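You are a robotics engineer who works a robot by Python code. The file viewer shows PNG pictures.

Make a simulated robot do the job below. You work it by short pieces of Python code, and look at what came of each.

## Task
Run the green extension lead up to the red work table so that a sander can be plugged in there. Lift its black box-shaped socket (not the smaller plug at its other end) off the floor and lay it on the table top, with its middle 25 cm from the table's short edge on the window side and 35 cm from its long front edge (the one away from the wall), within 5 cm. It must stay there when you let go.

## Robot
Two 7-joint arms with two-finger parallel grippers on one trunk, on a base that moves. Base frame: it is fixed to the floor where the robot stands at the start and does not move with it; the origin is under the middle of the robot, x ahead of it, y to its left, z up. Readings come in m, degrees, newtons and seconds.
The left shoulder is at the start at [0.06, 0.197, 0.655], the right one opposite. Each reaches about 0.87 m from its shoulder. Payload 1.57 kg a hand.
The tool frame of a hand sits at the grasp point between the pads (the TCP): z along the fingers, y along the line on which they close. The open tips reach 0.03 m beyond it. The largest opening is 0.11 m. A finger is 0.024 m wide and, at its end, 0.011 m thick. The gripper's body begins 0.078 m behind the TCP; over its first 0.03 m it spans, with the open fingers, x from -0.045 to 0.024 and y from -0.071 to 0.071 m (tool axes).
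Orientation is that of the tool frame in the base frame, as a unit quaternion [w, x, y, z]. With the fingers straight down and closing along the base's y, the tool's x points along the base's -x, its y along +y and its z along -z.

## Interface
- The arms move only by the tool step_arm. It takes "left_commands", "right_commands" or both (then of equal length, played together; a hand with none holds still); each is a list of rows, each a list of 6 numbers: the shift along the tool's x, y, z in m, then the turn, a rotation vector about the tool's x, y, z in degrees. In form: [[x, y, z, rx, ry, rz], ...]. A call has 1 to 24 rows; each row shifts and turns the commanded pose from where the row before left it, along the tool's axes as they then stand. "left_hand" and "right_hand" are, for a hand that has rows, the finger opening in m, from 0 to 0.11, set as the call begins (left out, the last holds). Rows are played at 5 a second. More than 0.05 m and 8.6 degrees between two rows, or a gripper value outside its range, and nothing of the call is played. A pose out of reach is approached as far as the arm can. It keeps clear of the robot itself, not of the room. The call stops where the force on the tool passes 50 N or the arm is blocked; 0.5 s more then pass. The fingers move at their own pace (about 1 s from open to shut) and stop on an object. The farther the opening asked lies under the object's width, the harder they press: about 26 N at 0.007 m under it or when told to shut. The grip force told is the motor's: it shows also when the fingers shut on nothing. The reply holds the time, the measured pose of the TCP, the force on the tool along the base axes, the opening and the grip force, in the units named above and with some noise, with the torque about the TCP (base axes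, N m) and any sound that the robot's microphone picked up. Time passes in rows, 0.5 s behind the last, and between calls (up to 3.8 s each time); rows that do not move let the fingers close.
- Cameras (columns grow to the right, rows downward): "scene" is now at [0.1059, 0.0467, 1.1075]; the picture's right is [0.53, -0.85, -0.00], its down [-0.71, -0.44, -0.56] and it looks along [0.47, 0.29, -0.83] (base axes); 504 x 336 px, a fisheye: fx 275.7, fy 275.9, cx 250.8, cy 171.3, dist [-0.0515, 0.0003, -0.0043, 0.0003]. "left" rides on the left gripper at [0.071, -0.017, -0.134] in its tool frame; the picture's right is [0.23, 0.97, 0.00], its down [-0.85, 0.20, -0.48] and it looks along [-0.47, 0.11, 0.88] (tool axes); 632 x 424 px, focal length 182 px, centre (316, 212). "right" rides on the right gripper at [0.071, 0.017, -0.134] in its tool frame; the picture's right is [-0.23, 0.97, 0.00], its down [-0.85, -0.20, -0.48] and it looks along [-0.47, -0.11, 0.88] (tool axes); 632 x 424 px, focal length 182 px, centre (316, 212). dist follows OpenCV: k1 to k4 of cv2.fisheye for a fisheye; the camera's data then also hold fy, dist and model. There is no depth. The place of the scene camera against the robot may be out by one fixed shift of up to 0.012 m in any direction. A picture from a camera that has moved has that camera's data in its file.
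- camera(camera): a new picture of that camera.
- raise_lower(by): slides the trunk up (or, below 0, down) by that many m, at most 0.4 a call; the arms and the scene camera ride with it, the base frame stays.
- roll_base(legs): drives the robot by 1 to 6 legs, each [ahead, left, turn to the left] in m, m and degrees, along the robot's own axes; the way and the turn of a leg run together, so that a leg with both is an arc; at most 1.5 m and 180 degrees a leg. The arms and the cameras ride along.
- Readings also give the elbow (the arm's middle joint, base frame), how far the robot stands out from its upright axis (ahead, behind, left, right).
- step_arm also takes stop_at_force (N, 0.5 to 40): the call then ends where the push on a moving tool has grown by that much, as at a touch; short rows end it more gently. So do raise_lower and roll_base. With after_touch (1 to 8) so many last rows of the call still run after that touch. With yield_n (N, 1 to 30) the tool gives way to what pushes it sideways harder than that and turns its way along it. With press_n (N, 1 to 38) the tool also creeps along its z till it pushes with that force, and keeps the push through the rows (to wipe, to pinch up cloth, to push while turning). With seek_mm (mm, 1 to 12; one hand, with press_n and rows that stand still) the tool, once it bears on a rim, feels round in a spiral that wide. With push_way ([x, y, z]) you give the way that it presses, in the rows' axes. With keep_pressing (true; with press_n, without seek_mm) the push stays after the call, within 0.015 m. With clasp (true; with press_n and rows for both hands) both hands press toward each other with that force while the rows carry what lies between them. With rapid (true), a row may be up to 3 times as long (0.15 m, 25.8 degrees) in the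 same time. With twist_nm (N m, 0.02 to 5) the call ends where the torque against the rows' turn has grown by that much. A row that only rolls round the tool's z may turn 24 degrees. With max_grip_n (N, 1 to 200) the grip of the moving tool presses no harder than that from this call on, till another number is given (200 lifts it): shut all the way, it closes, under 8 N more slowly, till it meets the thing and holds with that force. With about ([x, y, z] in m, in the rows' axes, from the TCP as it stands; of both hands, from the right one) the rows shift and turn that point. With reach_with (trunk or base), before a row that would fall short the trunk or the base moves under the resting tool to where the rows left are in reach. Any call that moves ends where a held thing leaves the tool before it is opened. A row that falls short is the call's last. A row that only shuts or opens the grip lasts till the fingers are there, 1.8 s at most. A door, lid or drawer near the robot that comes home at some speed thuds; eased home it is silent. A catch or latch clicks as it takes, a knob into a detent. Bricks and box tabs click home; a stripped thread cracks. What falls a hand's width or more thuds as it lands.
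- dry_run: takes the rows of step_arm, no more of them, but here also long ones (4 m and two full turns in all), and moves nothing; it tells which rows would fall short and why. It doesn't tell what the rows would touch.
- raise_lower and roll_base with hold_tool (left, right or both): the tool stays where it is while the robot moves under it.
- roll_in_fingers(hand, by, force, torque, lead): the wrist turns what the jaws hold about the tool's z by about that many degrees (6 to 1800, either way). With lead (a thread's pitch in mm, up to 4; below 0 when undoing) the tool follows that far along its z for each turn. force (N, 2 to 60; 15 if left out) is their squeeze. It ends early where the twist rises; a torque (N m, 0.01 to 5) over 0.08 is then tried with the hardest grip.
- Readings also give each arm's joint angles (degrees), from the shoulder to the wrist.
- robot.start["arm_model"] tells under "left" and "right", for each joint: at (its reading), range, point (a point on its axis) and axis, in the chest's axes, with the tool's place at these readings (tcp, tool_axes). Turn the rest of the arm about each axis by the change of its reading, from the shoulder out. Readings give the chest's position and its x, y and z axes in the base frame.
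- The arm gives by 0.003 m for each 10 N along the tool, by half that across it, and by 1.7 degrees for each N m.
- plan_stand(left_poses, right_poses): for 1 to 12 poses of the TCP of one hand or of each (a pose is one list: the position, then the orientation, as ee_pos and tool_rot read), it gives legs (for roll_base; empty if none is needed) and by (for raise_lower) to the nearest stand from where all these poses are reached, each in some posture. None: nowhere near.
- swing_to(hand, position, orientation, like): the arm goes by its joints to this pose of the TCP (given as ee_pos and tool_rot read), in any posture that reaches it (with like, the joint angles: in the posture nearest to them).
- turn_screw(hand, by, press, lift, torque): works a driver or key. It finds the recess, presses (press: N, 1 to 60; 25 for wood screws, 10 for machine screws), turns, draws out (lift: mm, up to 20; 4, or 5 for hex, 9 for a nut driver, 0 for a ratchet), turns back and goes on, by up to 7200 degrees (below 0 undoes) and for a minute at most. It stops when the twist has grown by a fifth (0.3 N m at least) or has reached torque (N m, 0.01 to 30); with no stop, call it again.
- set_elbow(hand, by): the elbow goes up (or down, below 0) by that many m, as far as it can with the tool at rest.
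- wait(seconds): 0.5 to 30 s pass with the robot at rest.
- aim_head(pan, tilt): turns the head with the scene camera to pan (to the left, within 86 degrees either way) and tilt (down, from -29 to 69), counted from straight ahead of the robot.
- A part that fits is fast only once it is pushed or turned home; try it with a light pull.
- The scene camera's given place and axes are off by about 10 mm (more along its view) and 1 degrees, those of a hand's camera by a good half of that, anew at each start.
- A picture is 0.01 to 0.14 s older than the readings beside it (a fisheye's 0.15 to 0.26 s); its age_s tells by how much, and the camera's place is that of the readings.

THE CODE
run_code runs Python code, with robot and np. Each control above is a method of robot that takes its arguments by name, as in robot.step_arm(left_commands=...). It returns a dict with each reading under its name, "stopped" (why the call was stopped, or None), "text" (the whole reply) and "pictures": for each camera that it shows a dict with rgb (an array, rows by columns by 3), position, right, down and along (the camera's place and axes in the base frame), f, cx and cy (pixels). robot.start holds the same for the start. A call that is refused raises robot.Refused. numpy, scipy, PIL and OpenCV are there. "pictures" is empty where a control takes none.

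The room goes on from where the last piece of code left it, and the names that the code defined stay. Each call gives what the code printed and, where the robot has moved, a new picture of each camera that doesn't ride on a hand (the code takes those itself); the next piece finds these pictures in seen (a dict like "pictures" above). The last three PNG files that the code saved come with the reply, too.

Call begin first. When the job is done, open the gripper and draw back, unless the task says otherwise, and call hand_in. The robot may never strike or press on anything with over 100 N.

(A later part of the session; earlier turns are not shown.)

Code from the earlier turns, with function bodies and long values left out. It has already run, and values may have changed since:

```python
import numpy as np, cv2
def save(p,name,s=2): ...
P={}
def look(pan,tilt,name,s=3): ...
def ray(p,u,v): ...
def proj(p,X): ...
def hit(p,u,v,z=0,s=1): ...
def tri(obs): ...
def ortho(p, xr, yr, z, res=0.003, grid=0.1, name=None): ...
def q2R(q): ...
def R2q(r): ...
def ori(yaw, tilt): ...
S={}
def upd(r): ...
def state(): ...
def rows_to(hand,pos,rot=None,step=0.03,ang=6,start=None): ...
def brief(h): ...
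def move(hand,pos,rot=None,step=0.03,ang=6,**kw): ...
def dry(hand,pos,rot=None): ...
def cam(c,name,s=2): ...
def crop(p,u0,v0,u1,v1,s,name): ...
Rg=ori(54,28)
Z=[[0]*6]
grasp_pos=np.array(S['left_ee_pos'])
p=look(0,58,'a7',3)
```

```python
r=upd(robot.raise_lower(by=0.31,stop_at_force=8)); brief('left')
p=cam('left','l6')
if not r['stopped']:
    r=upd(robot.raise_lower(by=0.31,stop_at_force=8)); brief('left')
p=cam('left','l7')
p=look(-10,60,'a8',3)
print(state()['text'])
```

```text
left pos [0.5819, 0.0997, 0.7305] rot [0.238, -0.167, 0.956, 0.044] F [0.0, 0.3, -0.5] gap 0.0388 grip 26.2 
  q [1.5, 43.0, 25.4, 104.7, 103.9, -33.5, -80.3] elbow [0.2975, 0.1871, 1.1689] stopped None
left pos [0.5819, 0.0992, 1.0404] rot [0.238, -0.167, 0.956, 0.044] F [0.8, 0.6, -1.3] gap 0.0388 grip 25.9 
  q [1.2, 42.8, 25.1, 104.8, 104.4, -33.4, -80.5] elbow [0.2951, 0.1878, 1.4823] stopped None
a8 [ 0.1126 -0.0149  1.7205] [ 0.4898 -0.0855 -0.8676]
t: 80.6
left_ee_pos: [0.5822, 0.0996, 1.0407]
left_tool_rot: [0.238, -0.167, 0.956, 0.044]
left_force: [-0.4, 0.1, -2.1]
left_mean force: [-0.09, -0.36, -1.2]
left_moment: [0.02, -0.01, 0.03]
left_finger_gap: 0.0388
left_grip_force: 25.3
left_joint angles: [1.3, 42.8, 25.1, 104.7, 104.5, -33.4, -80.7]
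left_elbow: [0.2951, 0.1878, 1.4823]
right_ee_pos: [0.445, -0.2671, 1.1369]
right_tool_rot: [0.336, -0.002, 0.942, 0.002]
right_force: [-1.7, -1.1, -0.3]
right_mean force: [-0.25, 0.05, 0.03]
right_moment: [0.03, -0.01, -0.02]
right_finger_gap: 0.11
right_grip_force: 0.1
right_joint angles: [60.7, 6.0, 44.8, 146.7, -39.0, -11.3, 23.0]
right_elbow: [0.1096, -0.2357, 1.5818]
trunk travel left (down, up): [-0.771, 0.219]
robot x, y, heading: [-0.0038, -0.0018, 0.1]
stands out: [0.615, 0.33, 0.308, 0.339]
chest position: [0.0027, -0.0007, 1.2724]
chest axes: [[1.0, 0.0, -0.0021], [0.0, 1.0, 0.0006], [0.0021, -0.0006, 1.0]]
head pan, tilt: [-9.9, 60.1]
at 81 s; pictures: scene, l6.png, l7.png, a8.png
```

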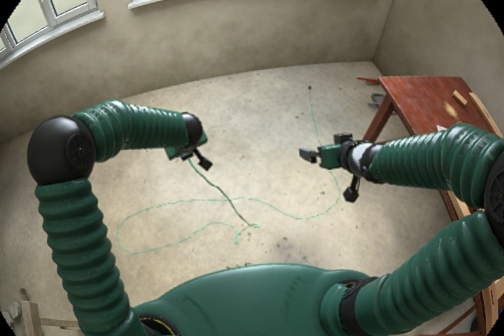

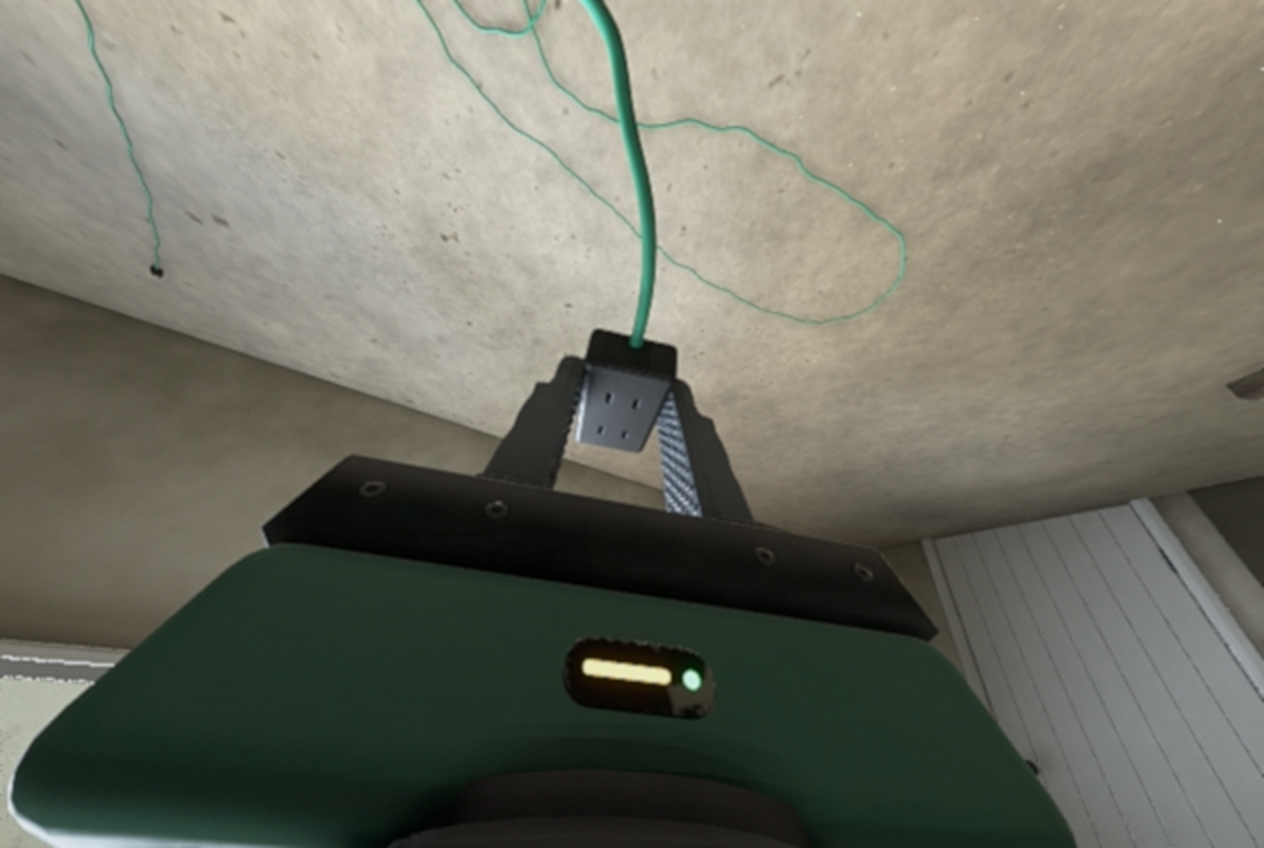

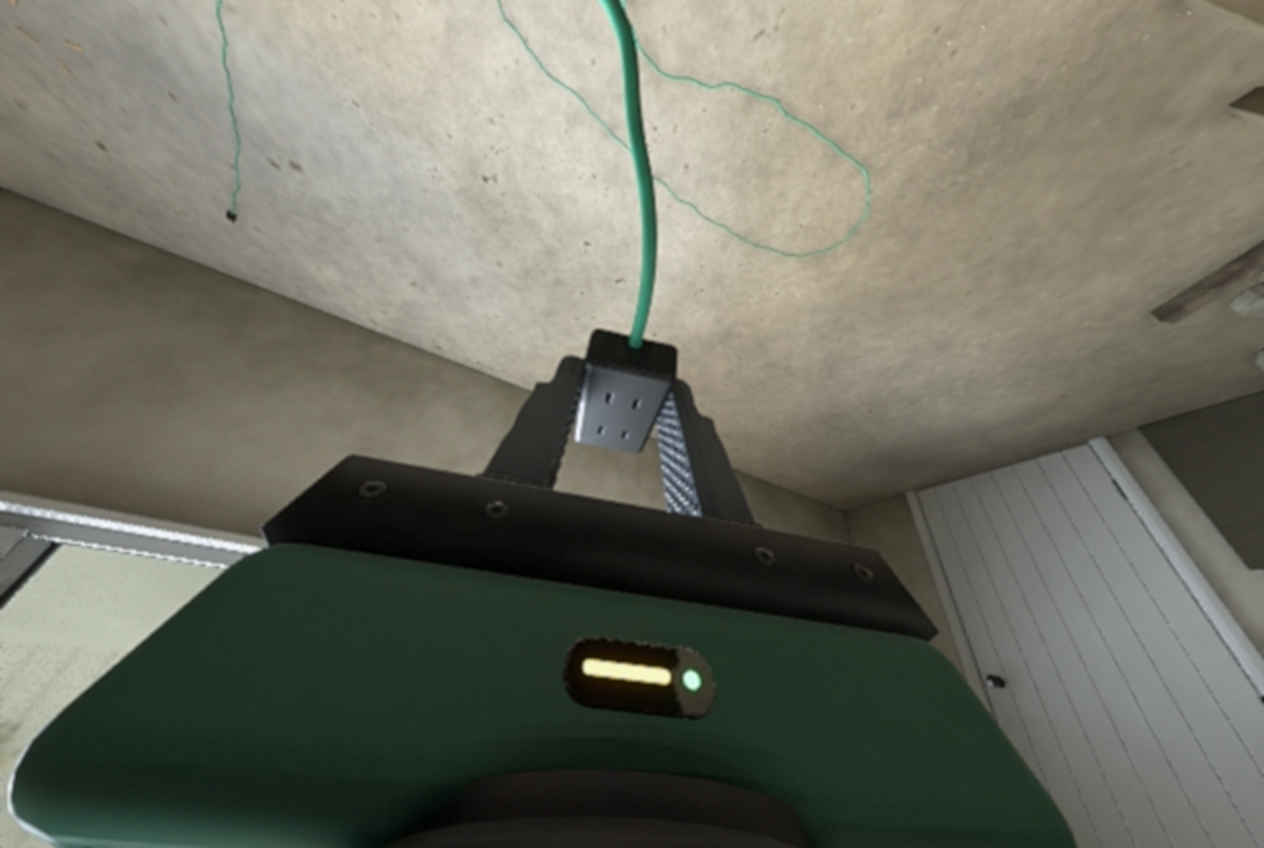

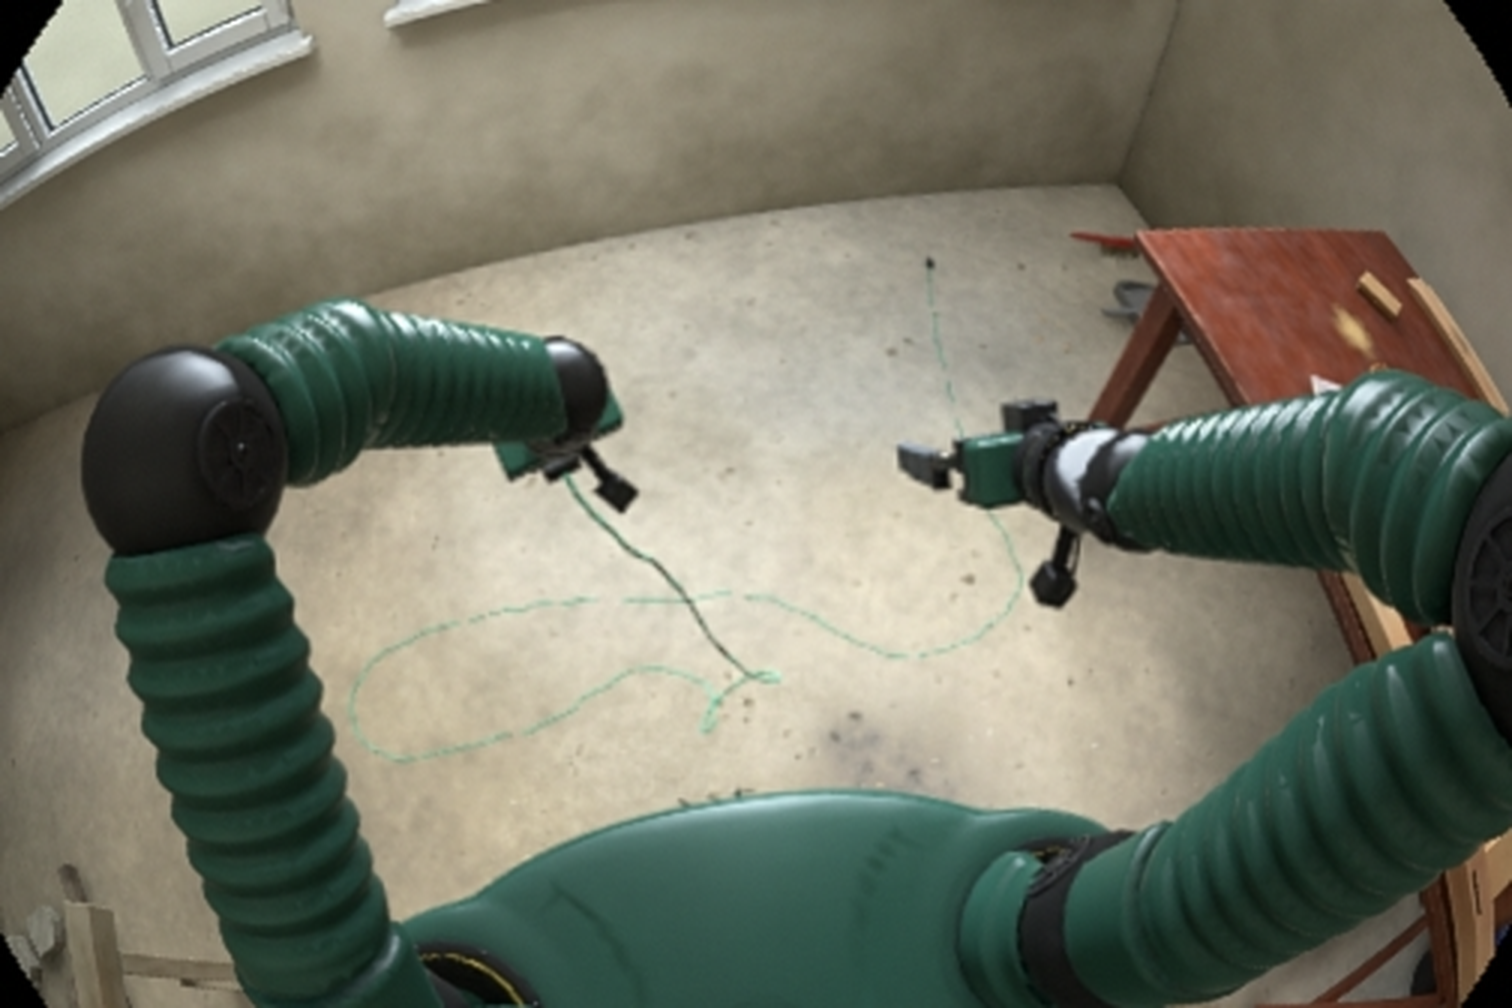

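```python
r=upd(robot.set_elbow(hand='right',by=-0.15)); brief('right'); print(S['stands out'])
p=look(-50,35,'a9',3)
p=look(-85,35,'a10',3)
p=cam('right','r2')
```

```text
right pos [0.445, -0.2684, 1.138] rot [0.335, -0.001, 0.942, 0.002] F [-0.1, -0.2, 0.6] gap 0.11 grip 0.1 
  q [95.4, 36.2, 87.9, 146.8, 65.2, -24.9, -93.0] elbow [0.0768, -0.3847, 1.5281] stopped None
[0.615, 0.33, 0.308, 0.463]
a9 [ 0.1047 -0.0864  1.7644] [ 0.526  -0.626  -0.5757]
a10 [ 0.0434 -0.1117  1.7645] [ 0.0716 -0.8151 -0.5749]
at 86 s; pictures: scene, a9.png, a10.png, r2.png
```

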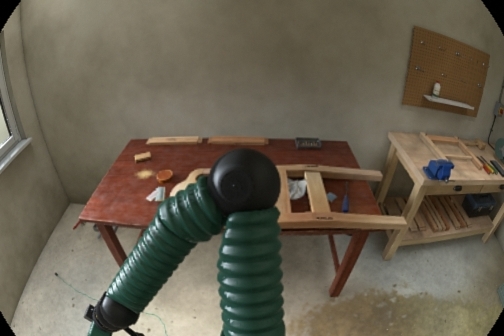

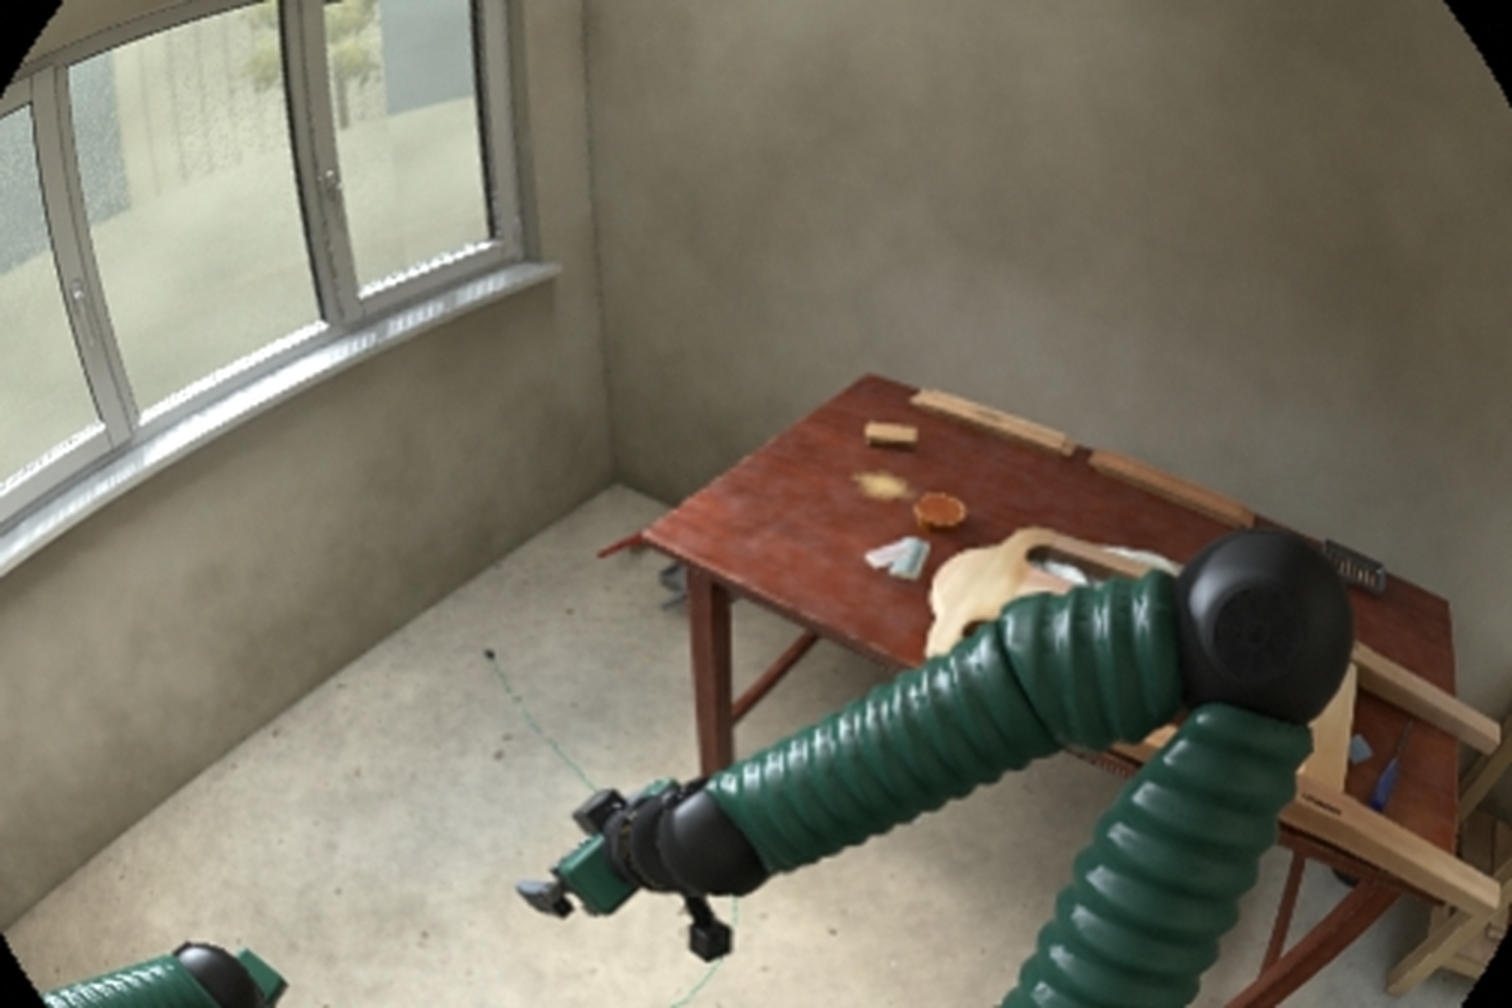

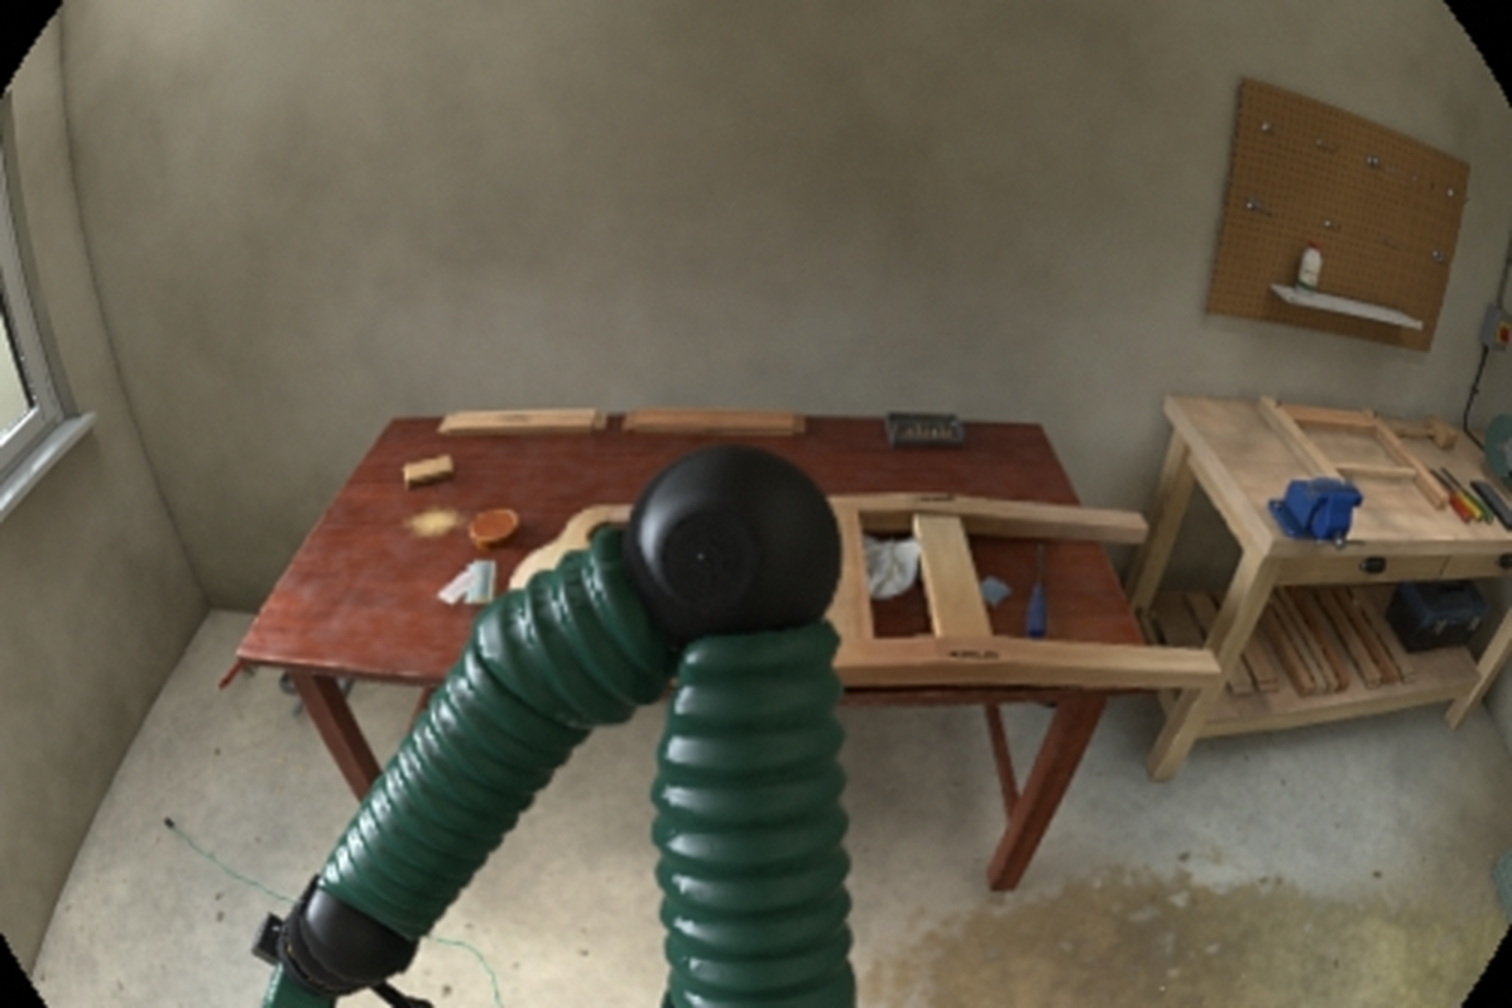

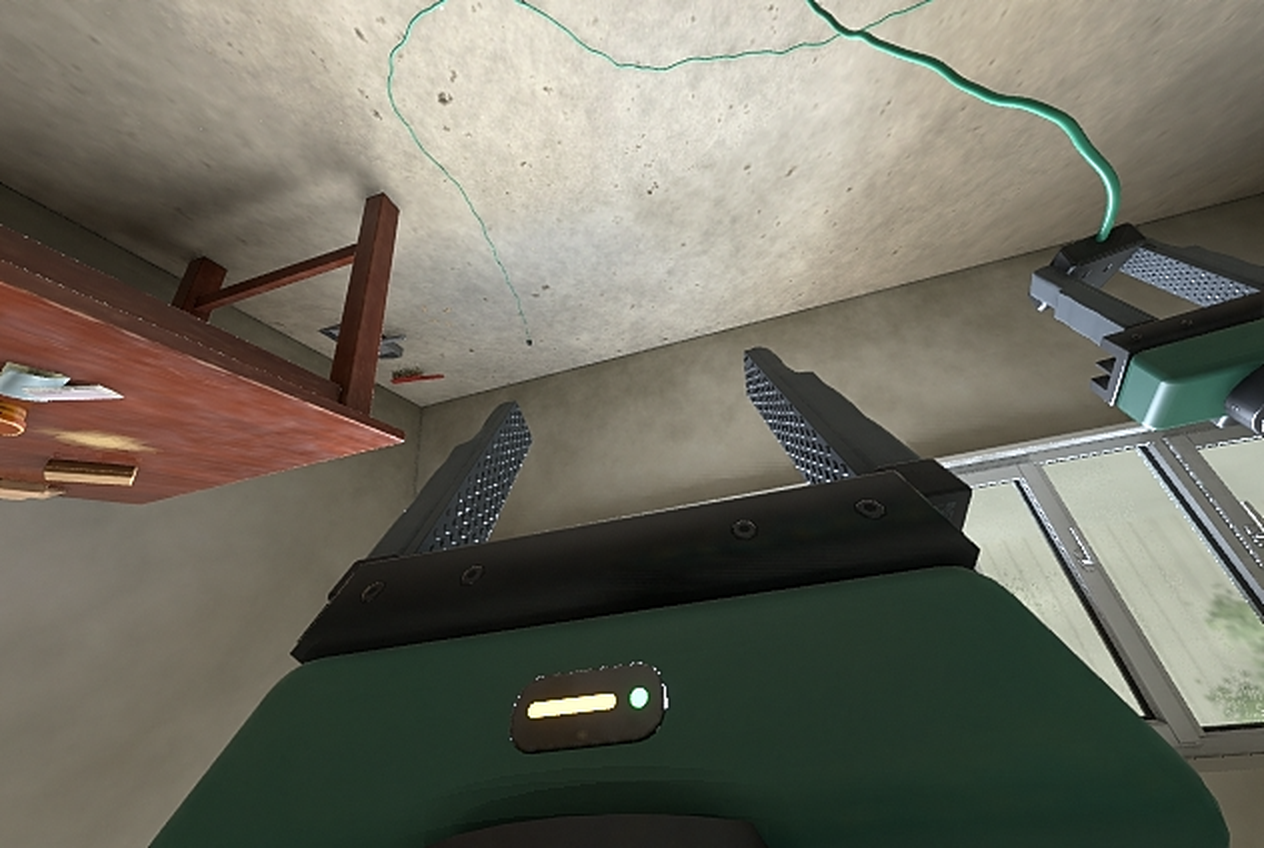

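```python
c1=tri([(P['a2'],697,366,3),(P['a3'],118,472,3),(P['a1'],1360,267,3),(P['a9'],642,533,3),(P['a10'],237,655,3),(P['a8'],1137,232,3),(P['a7'],1374,53,3)])
c2=tri([(P['a2'],957,296,3),(P['a9'],868,374,3),(P['a10'],392,419,3),(P['a8'],1384,233,3),(P['a3'],355,326,3)])
print(c1,c2)
zt=c1[0][2]
print(hit(P['r2'],404,441,zt,2),hit(P['r2'],140,503,zt,2),hit(P['a10'],1040,424,zt,3))
ortho(P['a9'],(-0.2,1.3),(-2.0,-0.6),zt,0.0015,0.1,'o1.png');
ortho(P['a8'],(-0.2,1.4),(-1.2,1.0),0,0.002,0.1,'o2.png');
```

```text
(array([ 1.08  , -0.9121,  0.8277]), [0.0053, 0.0056, 0.0033, 0.0065, 0.0107, 0.0097, 0.0029]) (array([ 1.1183, -1.7535,  0.8442]), [0.0068, 0.0078, 0.0028, 0.0146, 0.0044])
[ 1.0114 -0.8682  0.8277] [ 1.0434 -1.6606  0.8277] [-0.5159 -1.8975  0.8277]
at 86 s; pictures: o1.png, o2.png
```

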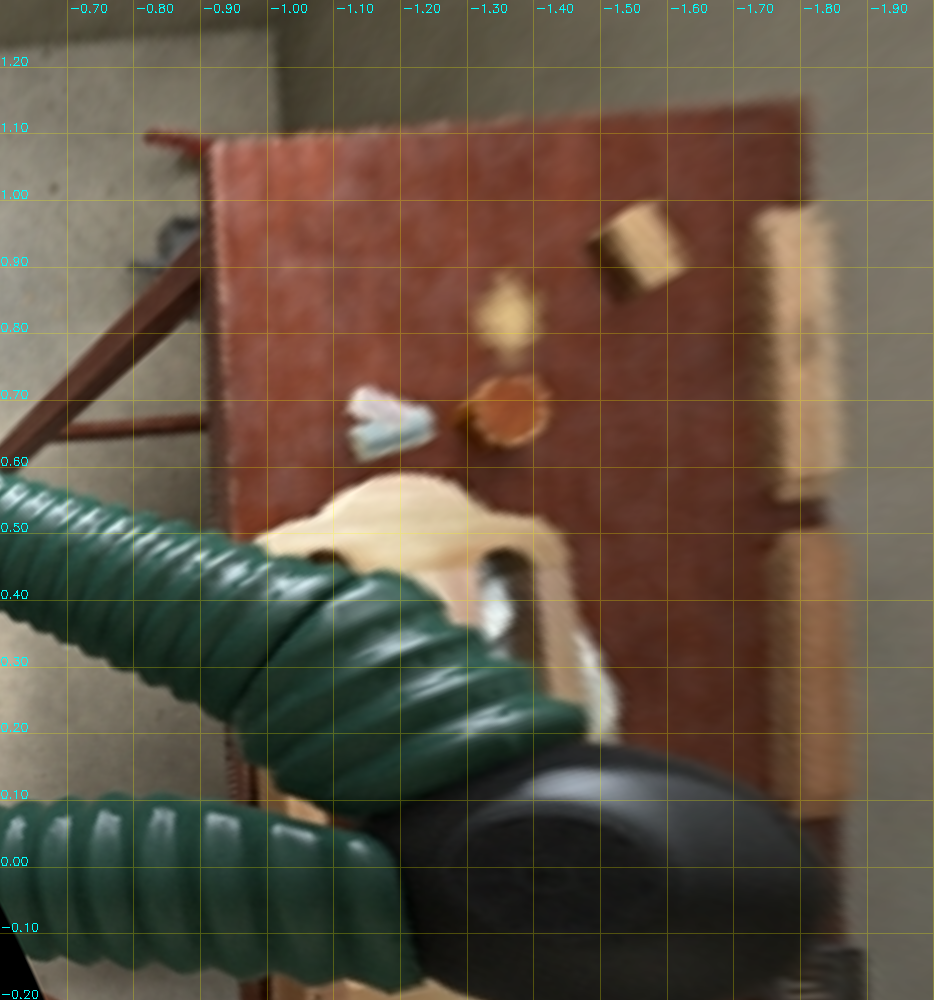

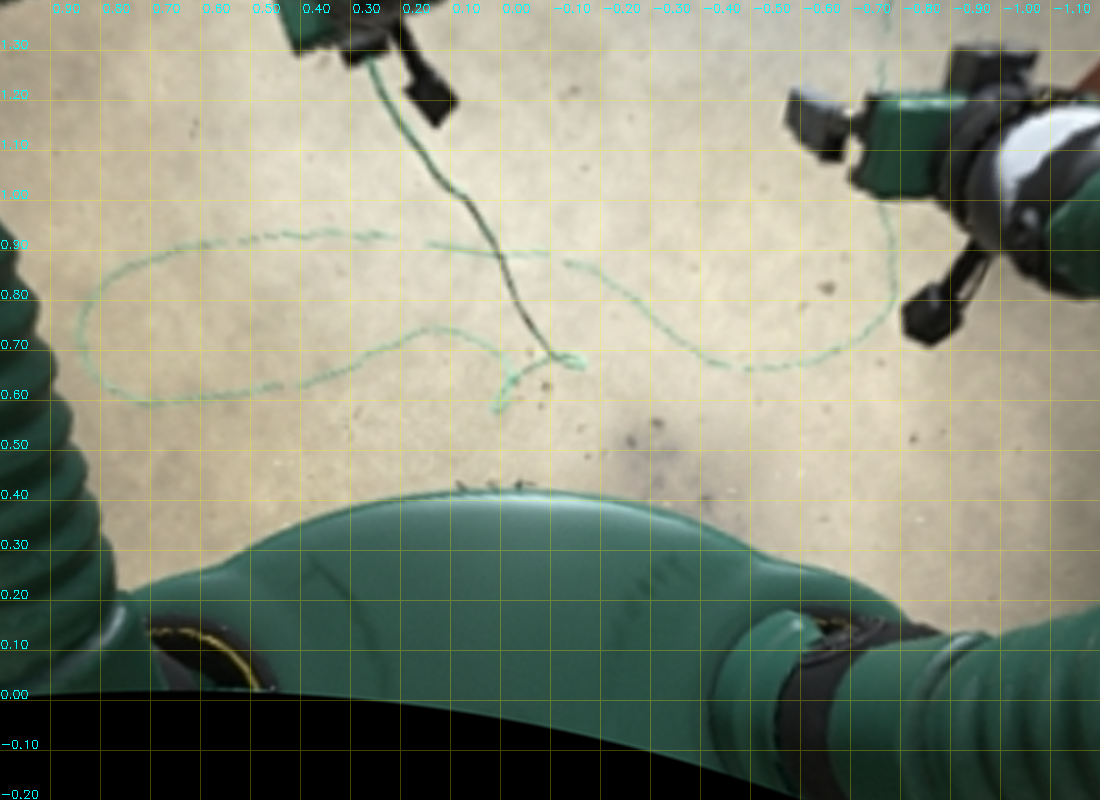

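```python
state()
r=dry('left',[0.72,0.05,1.05],ori(-5,28))
if 'every row' in r['text']:
    move('left',[0.72,0.05,1.05],ori(-5,28),step=0.012,ang=3)
    robot.aim_head(pan=30,tilt=62)
    r=upd(robot.roll_base(legs=[[0.03,-0.08,-45]],hold_tool='left')); print(r['text'])
    p=cam('scene','a11',3)
    p=cam('left','l8')
```

```text
every row is in reach
left pos [0.7173, 0.0519, 1.0514] rot [0.242, 0.041, 0.969, -0.01] F [0.3, -0.1, -0.8] gap 0.0388 grip 25.6 
  q [7.7, 64.6, 42.0, 67.0, 115.5, -40.4, -135.1] elbow [0.3518, 0.2121, 1.384] stopped None
t: 99.1
left_ee_pos: [0.7135, 0.0582, 1.0518]
left_tool_rot: [0.245, 0.037, 0.969, -0.013]
left_force: [0.3, -0.7, -1.3]
left_moment: [0.01, -0.03, 0.01]
left_finger_gap: 0.0388
left_grip_force: 26.5
left_joint angles: [77.3, 42.4, 32.3, 107.3, 118.3, -14.3, -139.8]
left_elbow: [0.3826, 0.1216, 1.4857]
right_ee_pos: [0.1288, -0.5863, 1.1384]
right_tool_rot: [0.311, 0.353, 0.873, -0.126]
right_force: [-0.5, 0.0, 0.4]
right_moment: [0.0, 0.01, -0.01]
right_finger_gap: 0.11
right_grip_force: 0.1
right_joint angles: [94.9, 36.4, 87.5, 146.7, 64.7, -25.0, -92.6]
right_elbow: [-0.219, -0.4169, 1.5258]
trunk travel left (down, up): [-0.771, 0.219]
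robot x, y, heading: [-0.0035, -0.0872, -44.3]
stands out: [0.474, 0.325, 0.643, 0.46]
chest position: [-0.0024, -0.0861, 1.2744]
chest axes: [[0.7153, -0.6988, -0.0012], [0.6988, 0.7153, -0.0004], [0.0012, -0.0005, 1.0]]
head pan, tilt: [29.9, 61.9]
at 99 s; pictures: scene, a11.png, l8.png
```

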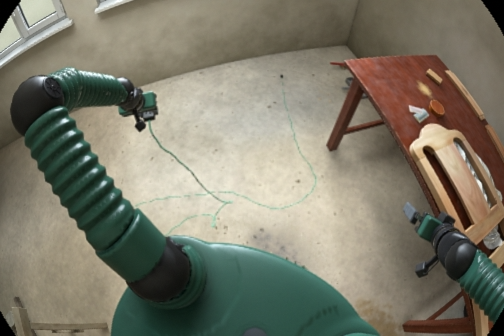

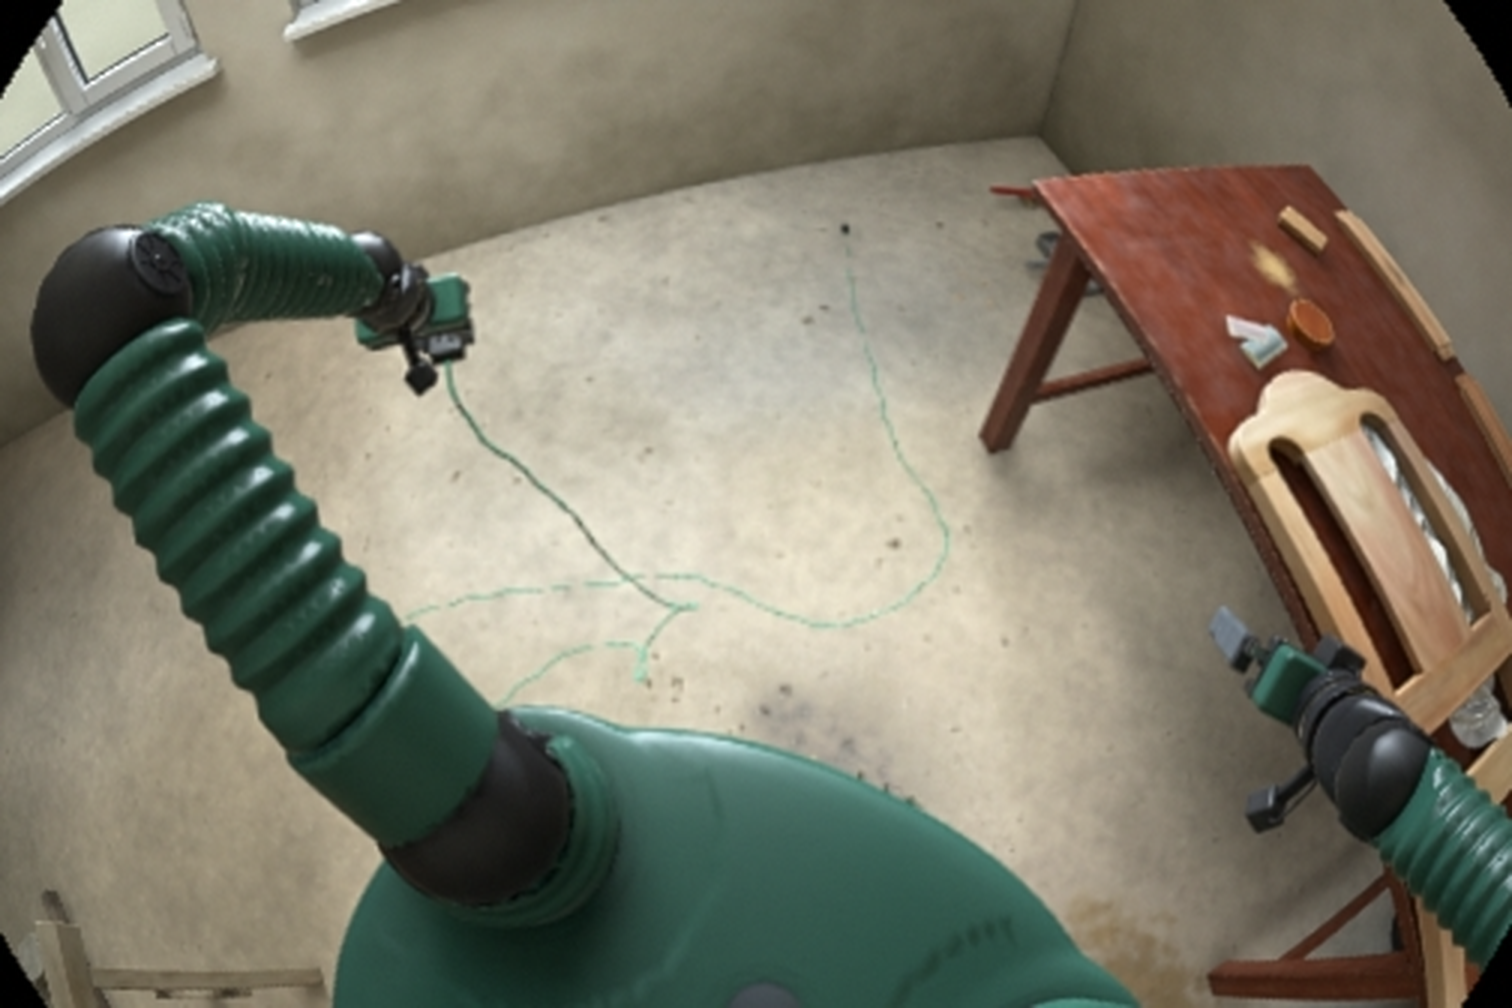

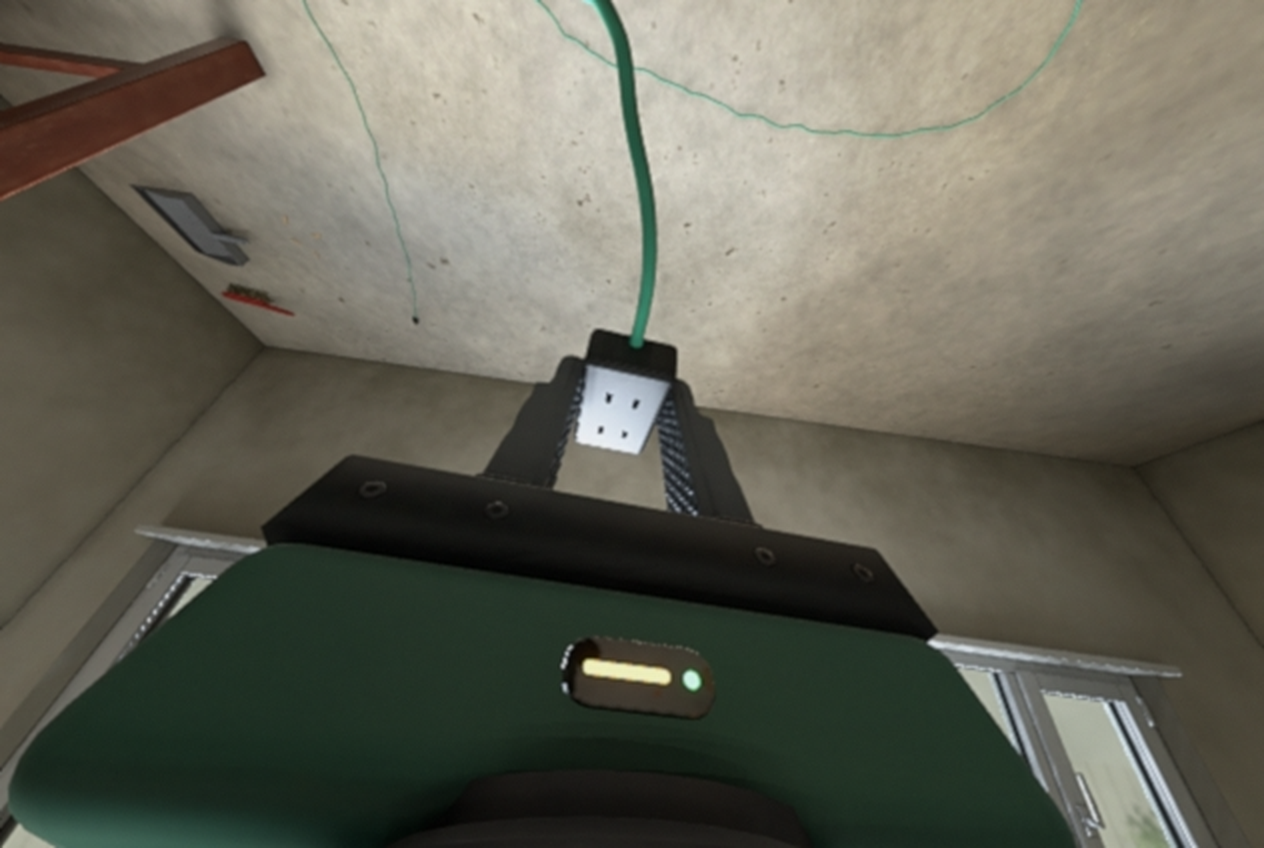

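```python
def leg_to(x,y,h):
    x0,y0,h0=S['robot x, y, heading']; a=np.radians(h0); th=np.radians(h-h0)
    d=np.array([[np.cos(a),np.sin(a)],[-np.sin(a),np.cos(a)]])@np.array([x-x0,y-y0])
    if abs(th)>1e-3:
        V=np.array([[np.sin(th),-(1-np.cos(th))],[1-np.cos(th),np.sin(th)]])/th; d=np.linalg.solve(V,d)
    return [float(d[0]),float(d[1]),float(h-h0)]
L=leg_to(0.18,-0.27,-86); print(L)
r=upd(robot.roll_base(legs=[L],stop_at_force=8)); print(r['text'])
p=look(60,65,'a12',3)
p=cam('left','l9')
ortho(P['a12'],(-0.2,1.4),(-1.2,1.0),0,0.002,0.1,'o2.png');
```

```text
[0.24843651190406904, 0.09169983122978961, -41.7]
t: 105.7
left_ee_pos: [0.8082, -0.644, 1.0511]
left_tool_rot: [0.221, 0.386, 0.89, -0.101]
left_force: [-0.5, -0.7, -1.5]
left_moment: [0.0, -0.05, -0.03]
left_finger_gap: 0.0392
left_grip_force: 26.0
left_joint angles: [77.3, 42.4, 32.3, 107.3, 118.3, -14.3, -139.8]
left_elbow: [0.6069, -0.3711, 1.4837]
right_ee_pos: [-0.0603, -0.7263, 1.1388]
right_tool_rot: [0.245, 0.645, 0.686, -0.23]
right_force: [-1.3, 0.7, 0.4]
right_moment: [-0.03, -0.01, -0.01]
right_finger_gap: 0.11
right_grip_force: 0.0
right_joint angles: [95.0, 36.3, 87.5, 146.7, 64.7, -25.0, -92.6]
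right_elbow: [-0.1976, -0.3696, 1.5252]
trunk travel left (down, up): [-0.771, 0.219]
robot x, y, heading: [0.179, -0.2713, -86.7]
stands out: [0.473, 0.317, 0.644, 0.459]
chest position: [0.1815, -0.2677, 1.2763]
chest axes: [[0.0576, -0.9983, -0.001], [0.9983, 0.0576, -0.0011], [0.0011, -0.001, 1.0]]
head pan, tilt: [29.9, 61.9]
a12 [ 0.2476 -0.3319  1.7164] [ 0.3756 -0.1886 -0.9074]
at 107 s; pictures: scene, a12.png, l9.png, o2.png
```

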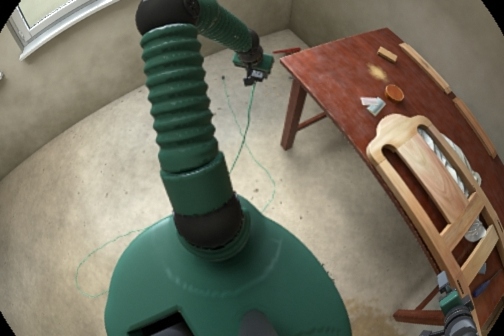

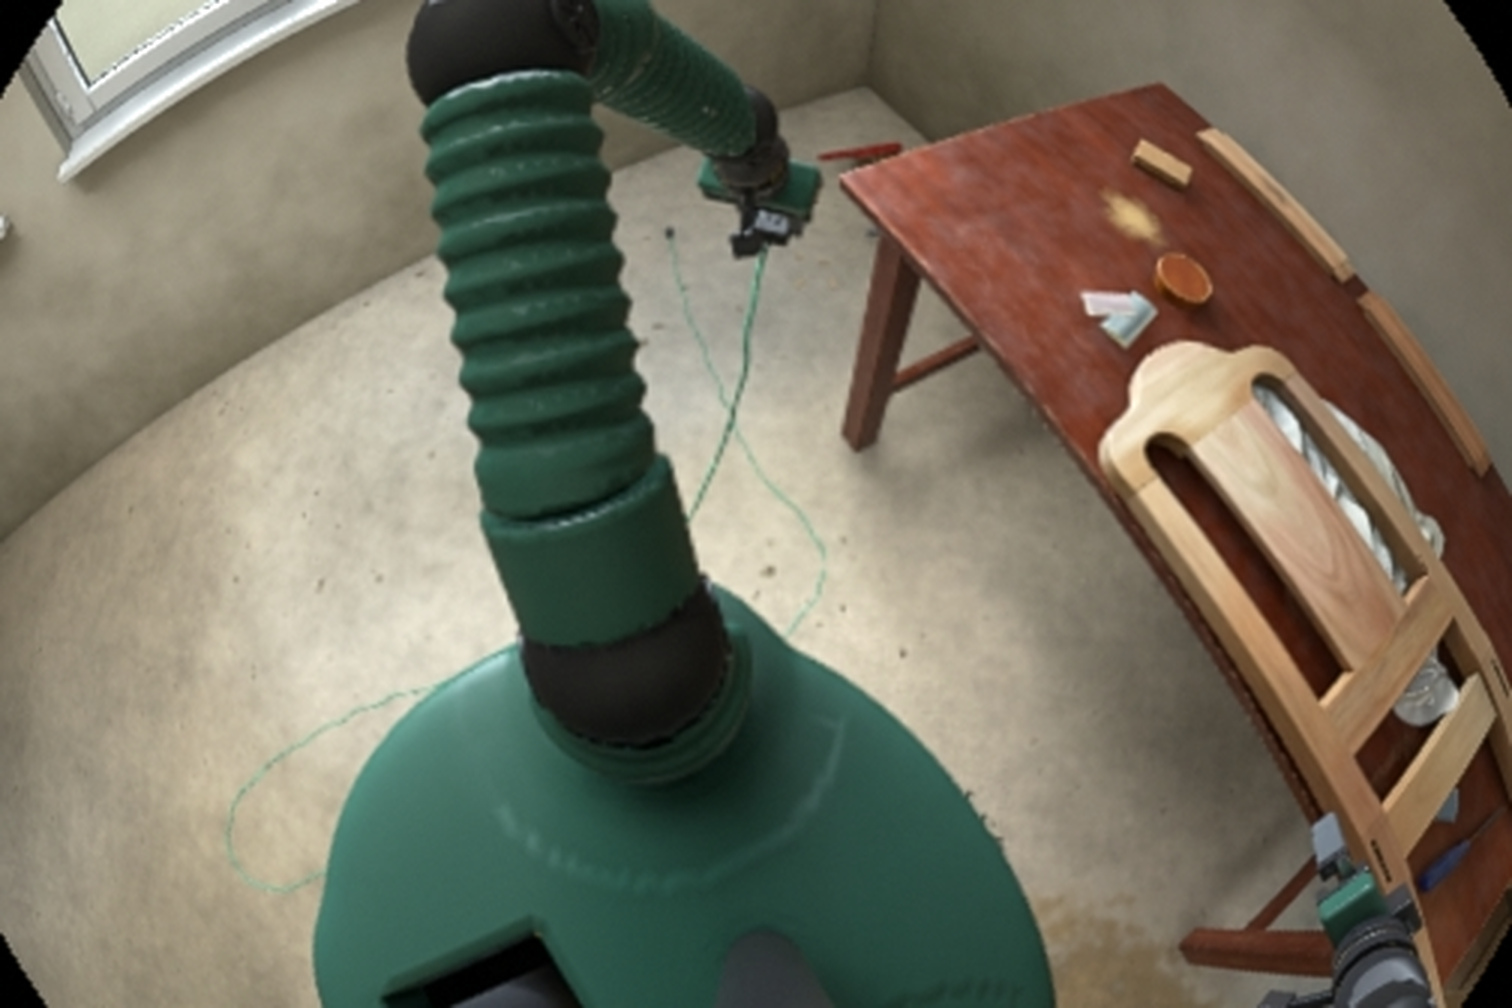

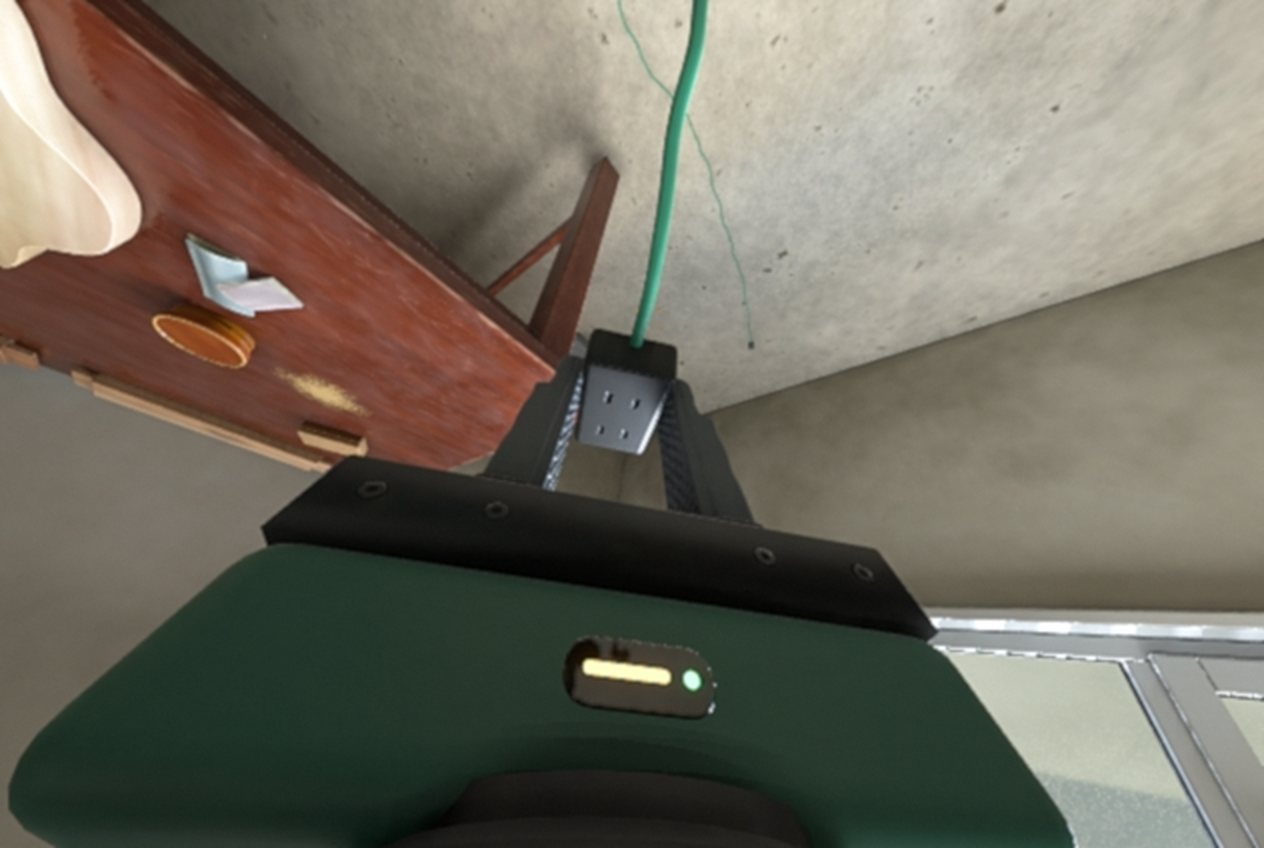

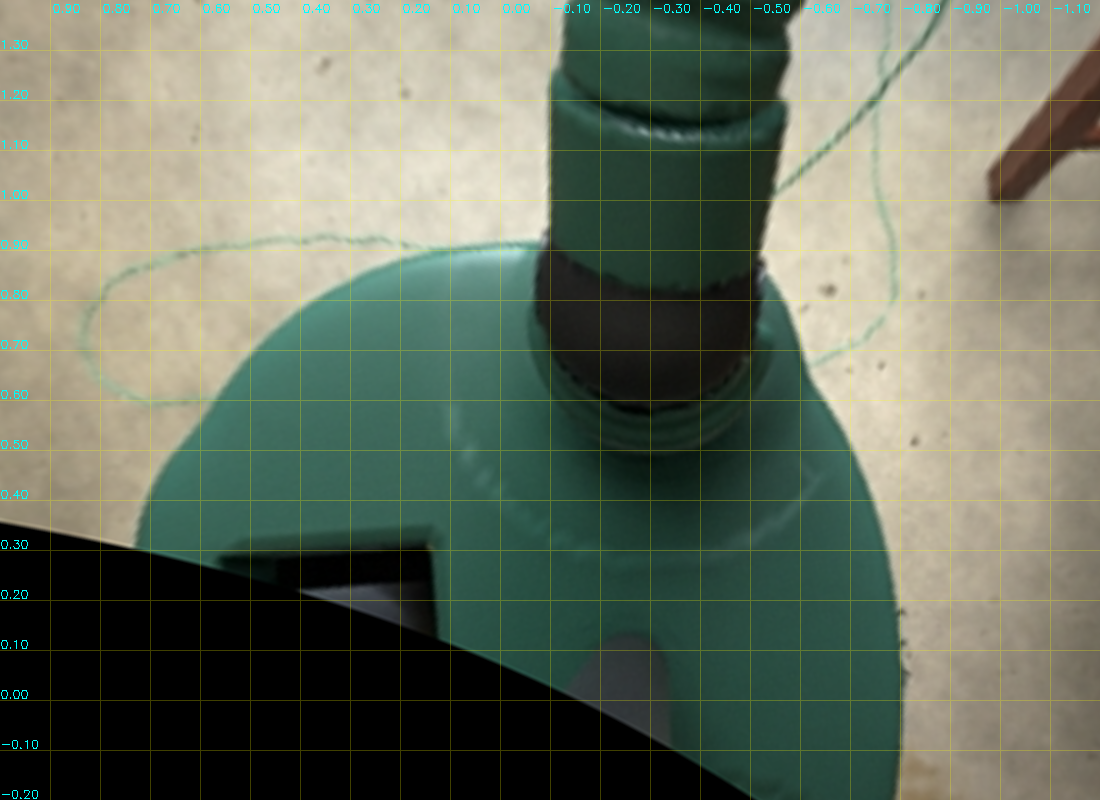

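```python
state()
r=dry('right',[0.15,-0.70,1.05],ori(-20,0))
if 'every row' in r['text']:
    move('right',[0.15,-0.70,1.05],ori(-20,0),step=0.02,ang=5)
    p=cam('right','r3')
    ortho(P['r3'],(-0.2,1.4),(-1.4,0.8),0,0.002,0.1,'o2.png');
```

```text
every row is in reach
right pos [0.1509, -0.6997, 1.0489] rot [0.0, 0.174, 0.985, 0.001] F [-1.0, -0.4, 0.5] gap 0.11 grip 0.1 
  q [33.9, 66.2, 76.6, 114.3, 107.6, -69.0, -172.4] elbow [-0.1299, -0.602, 1.3931] stopped None
at 111 s; pictures: scene, r3.png, o2.png
```

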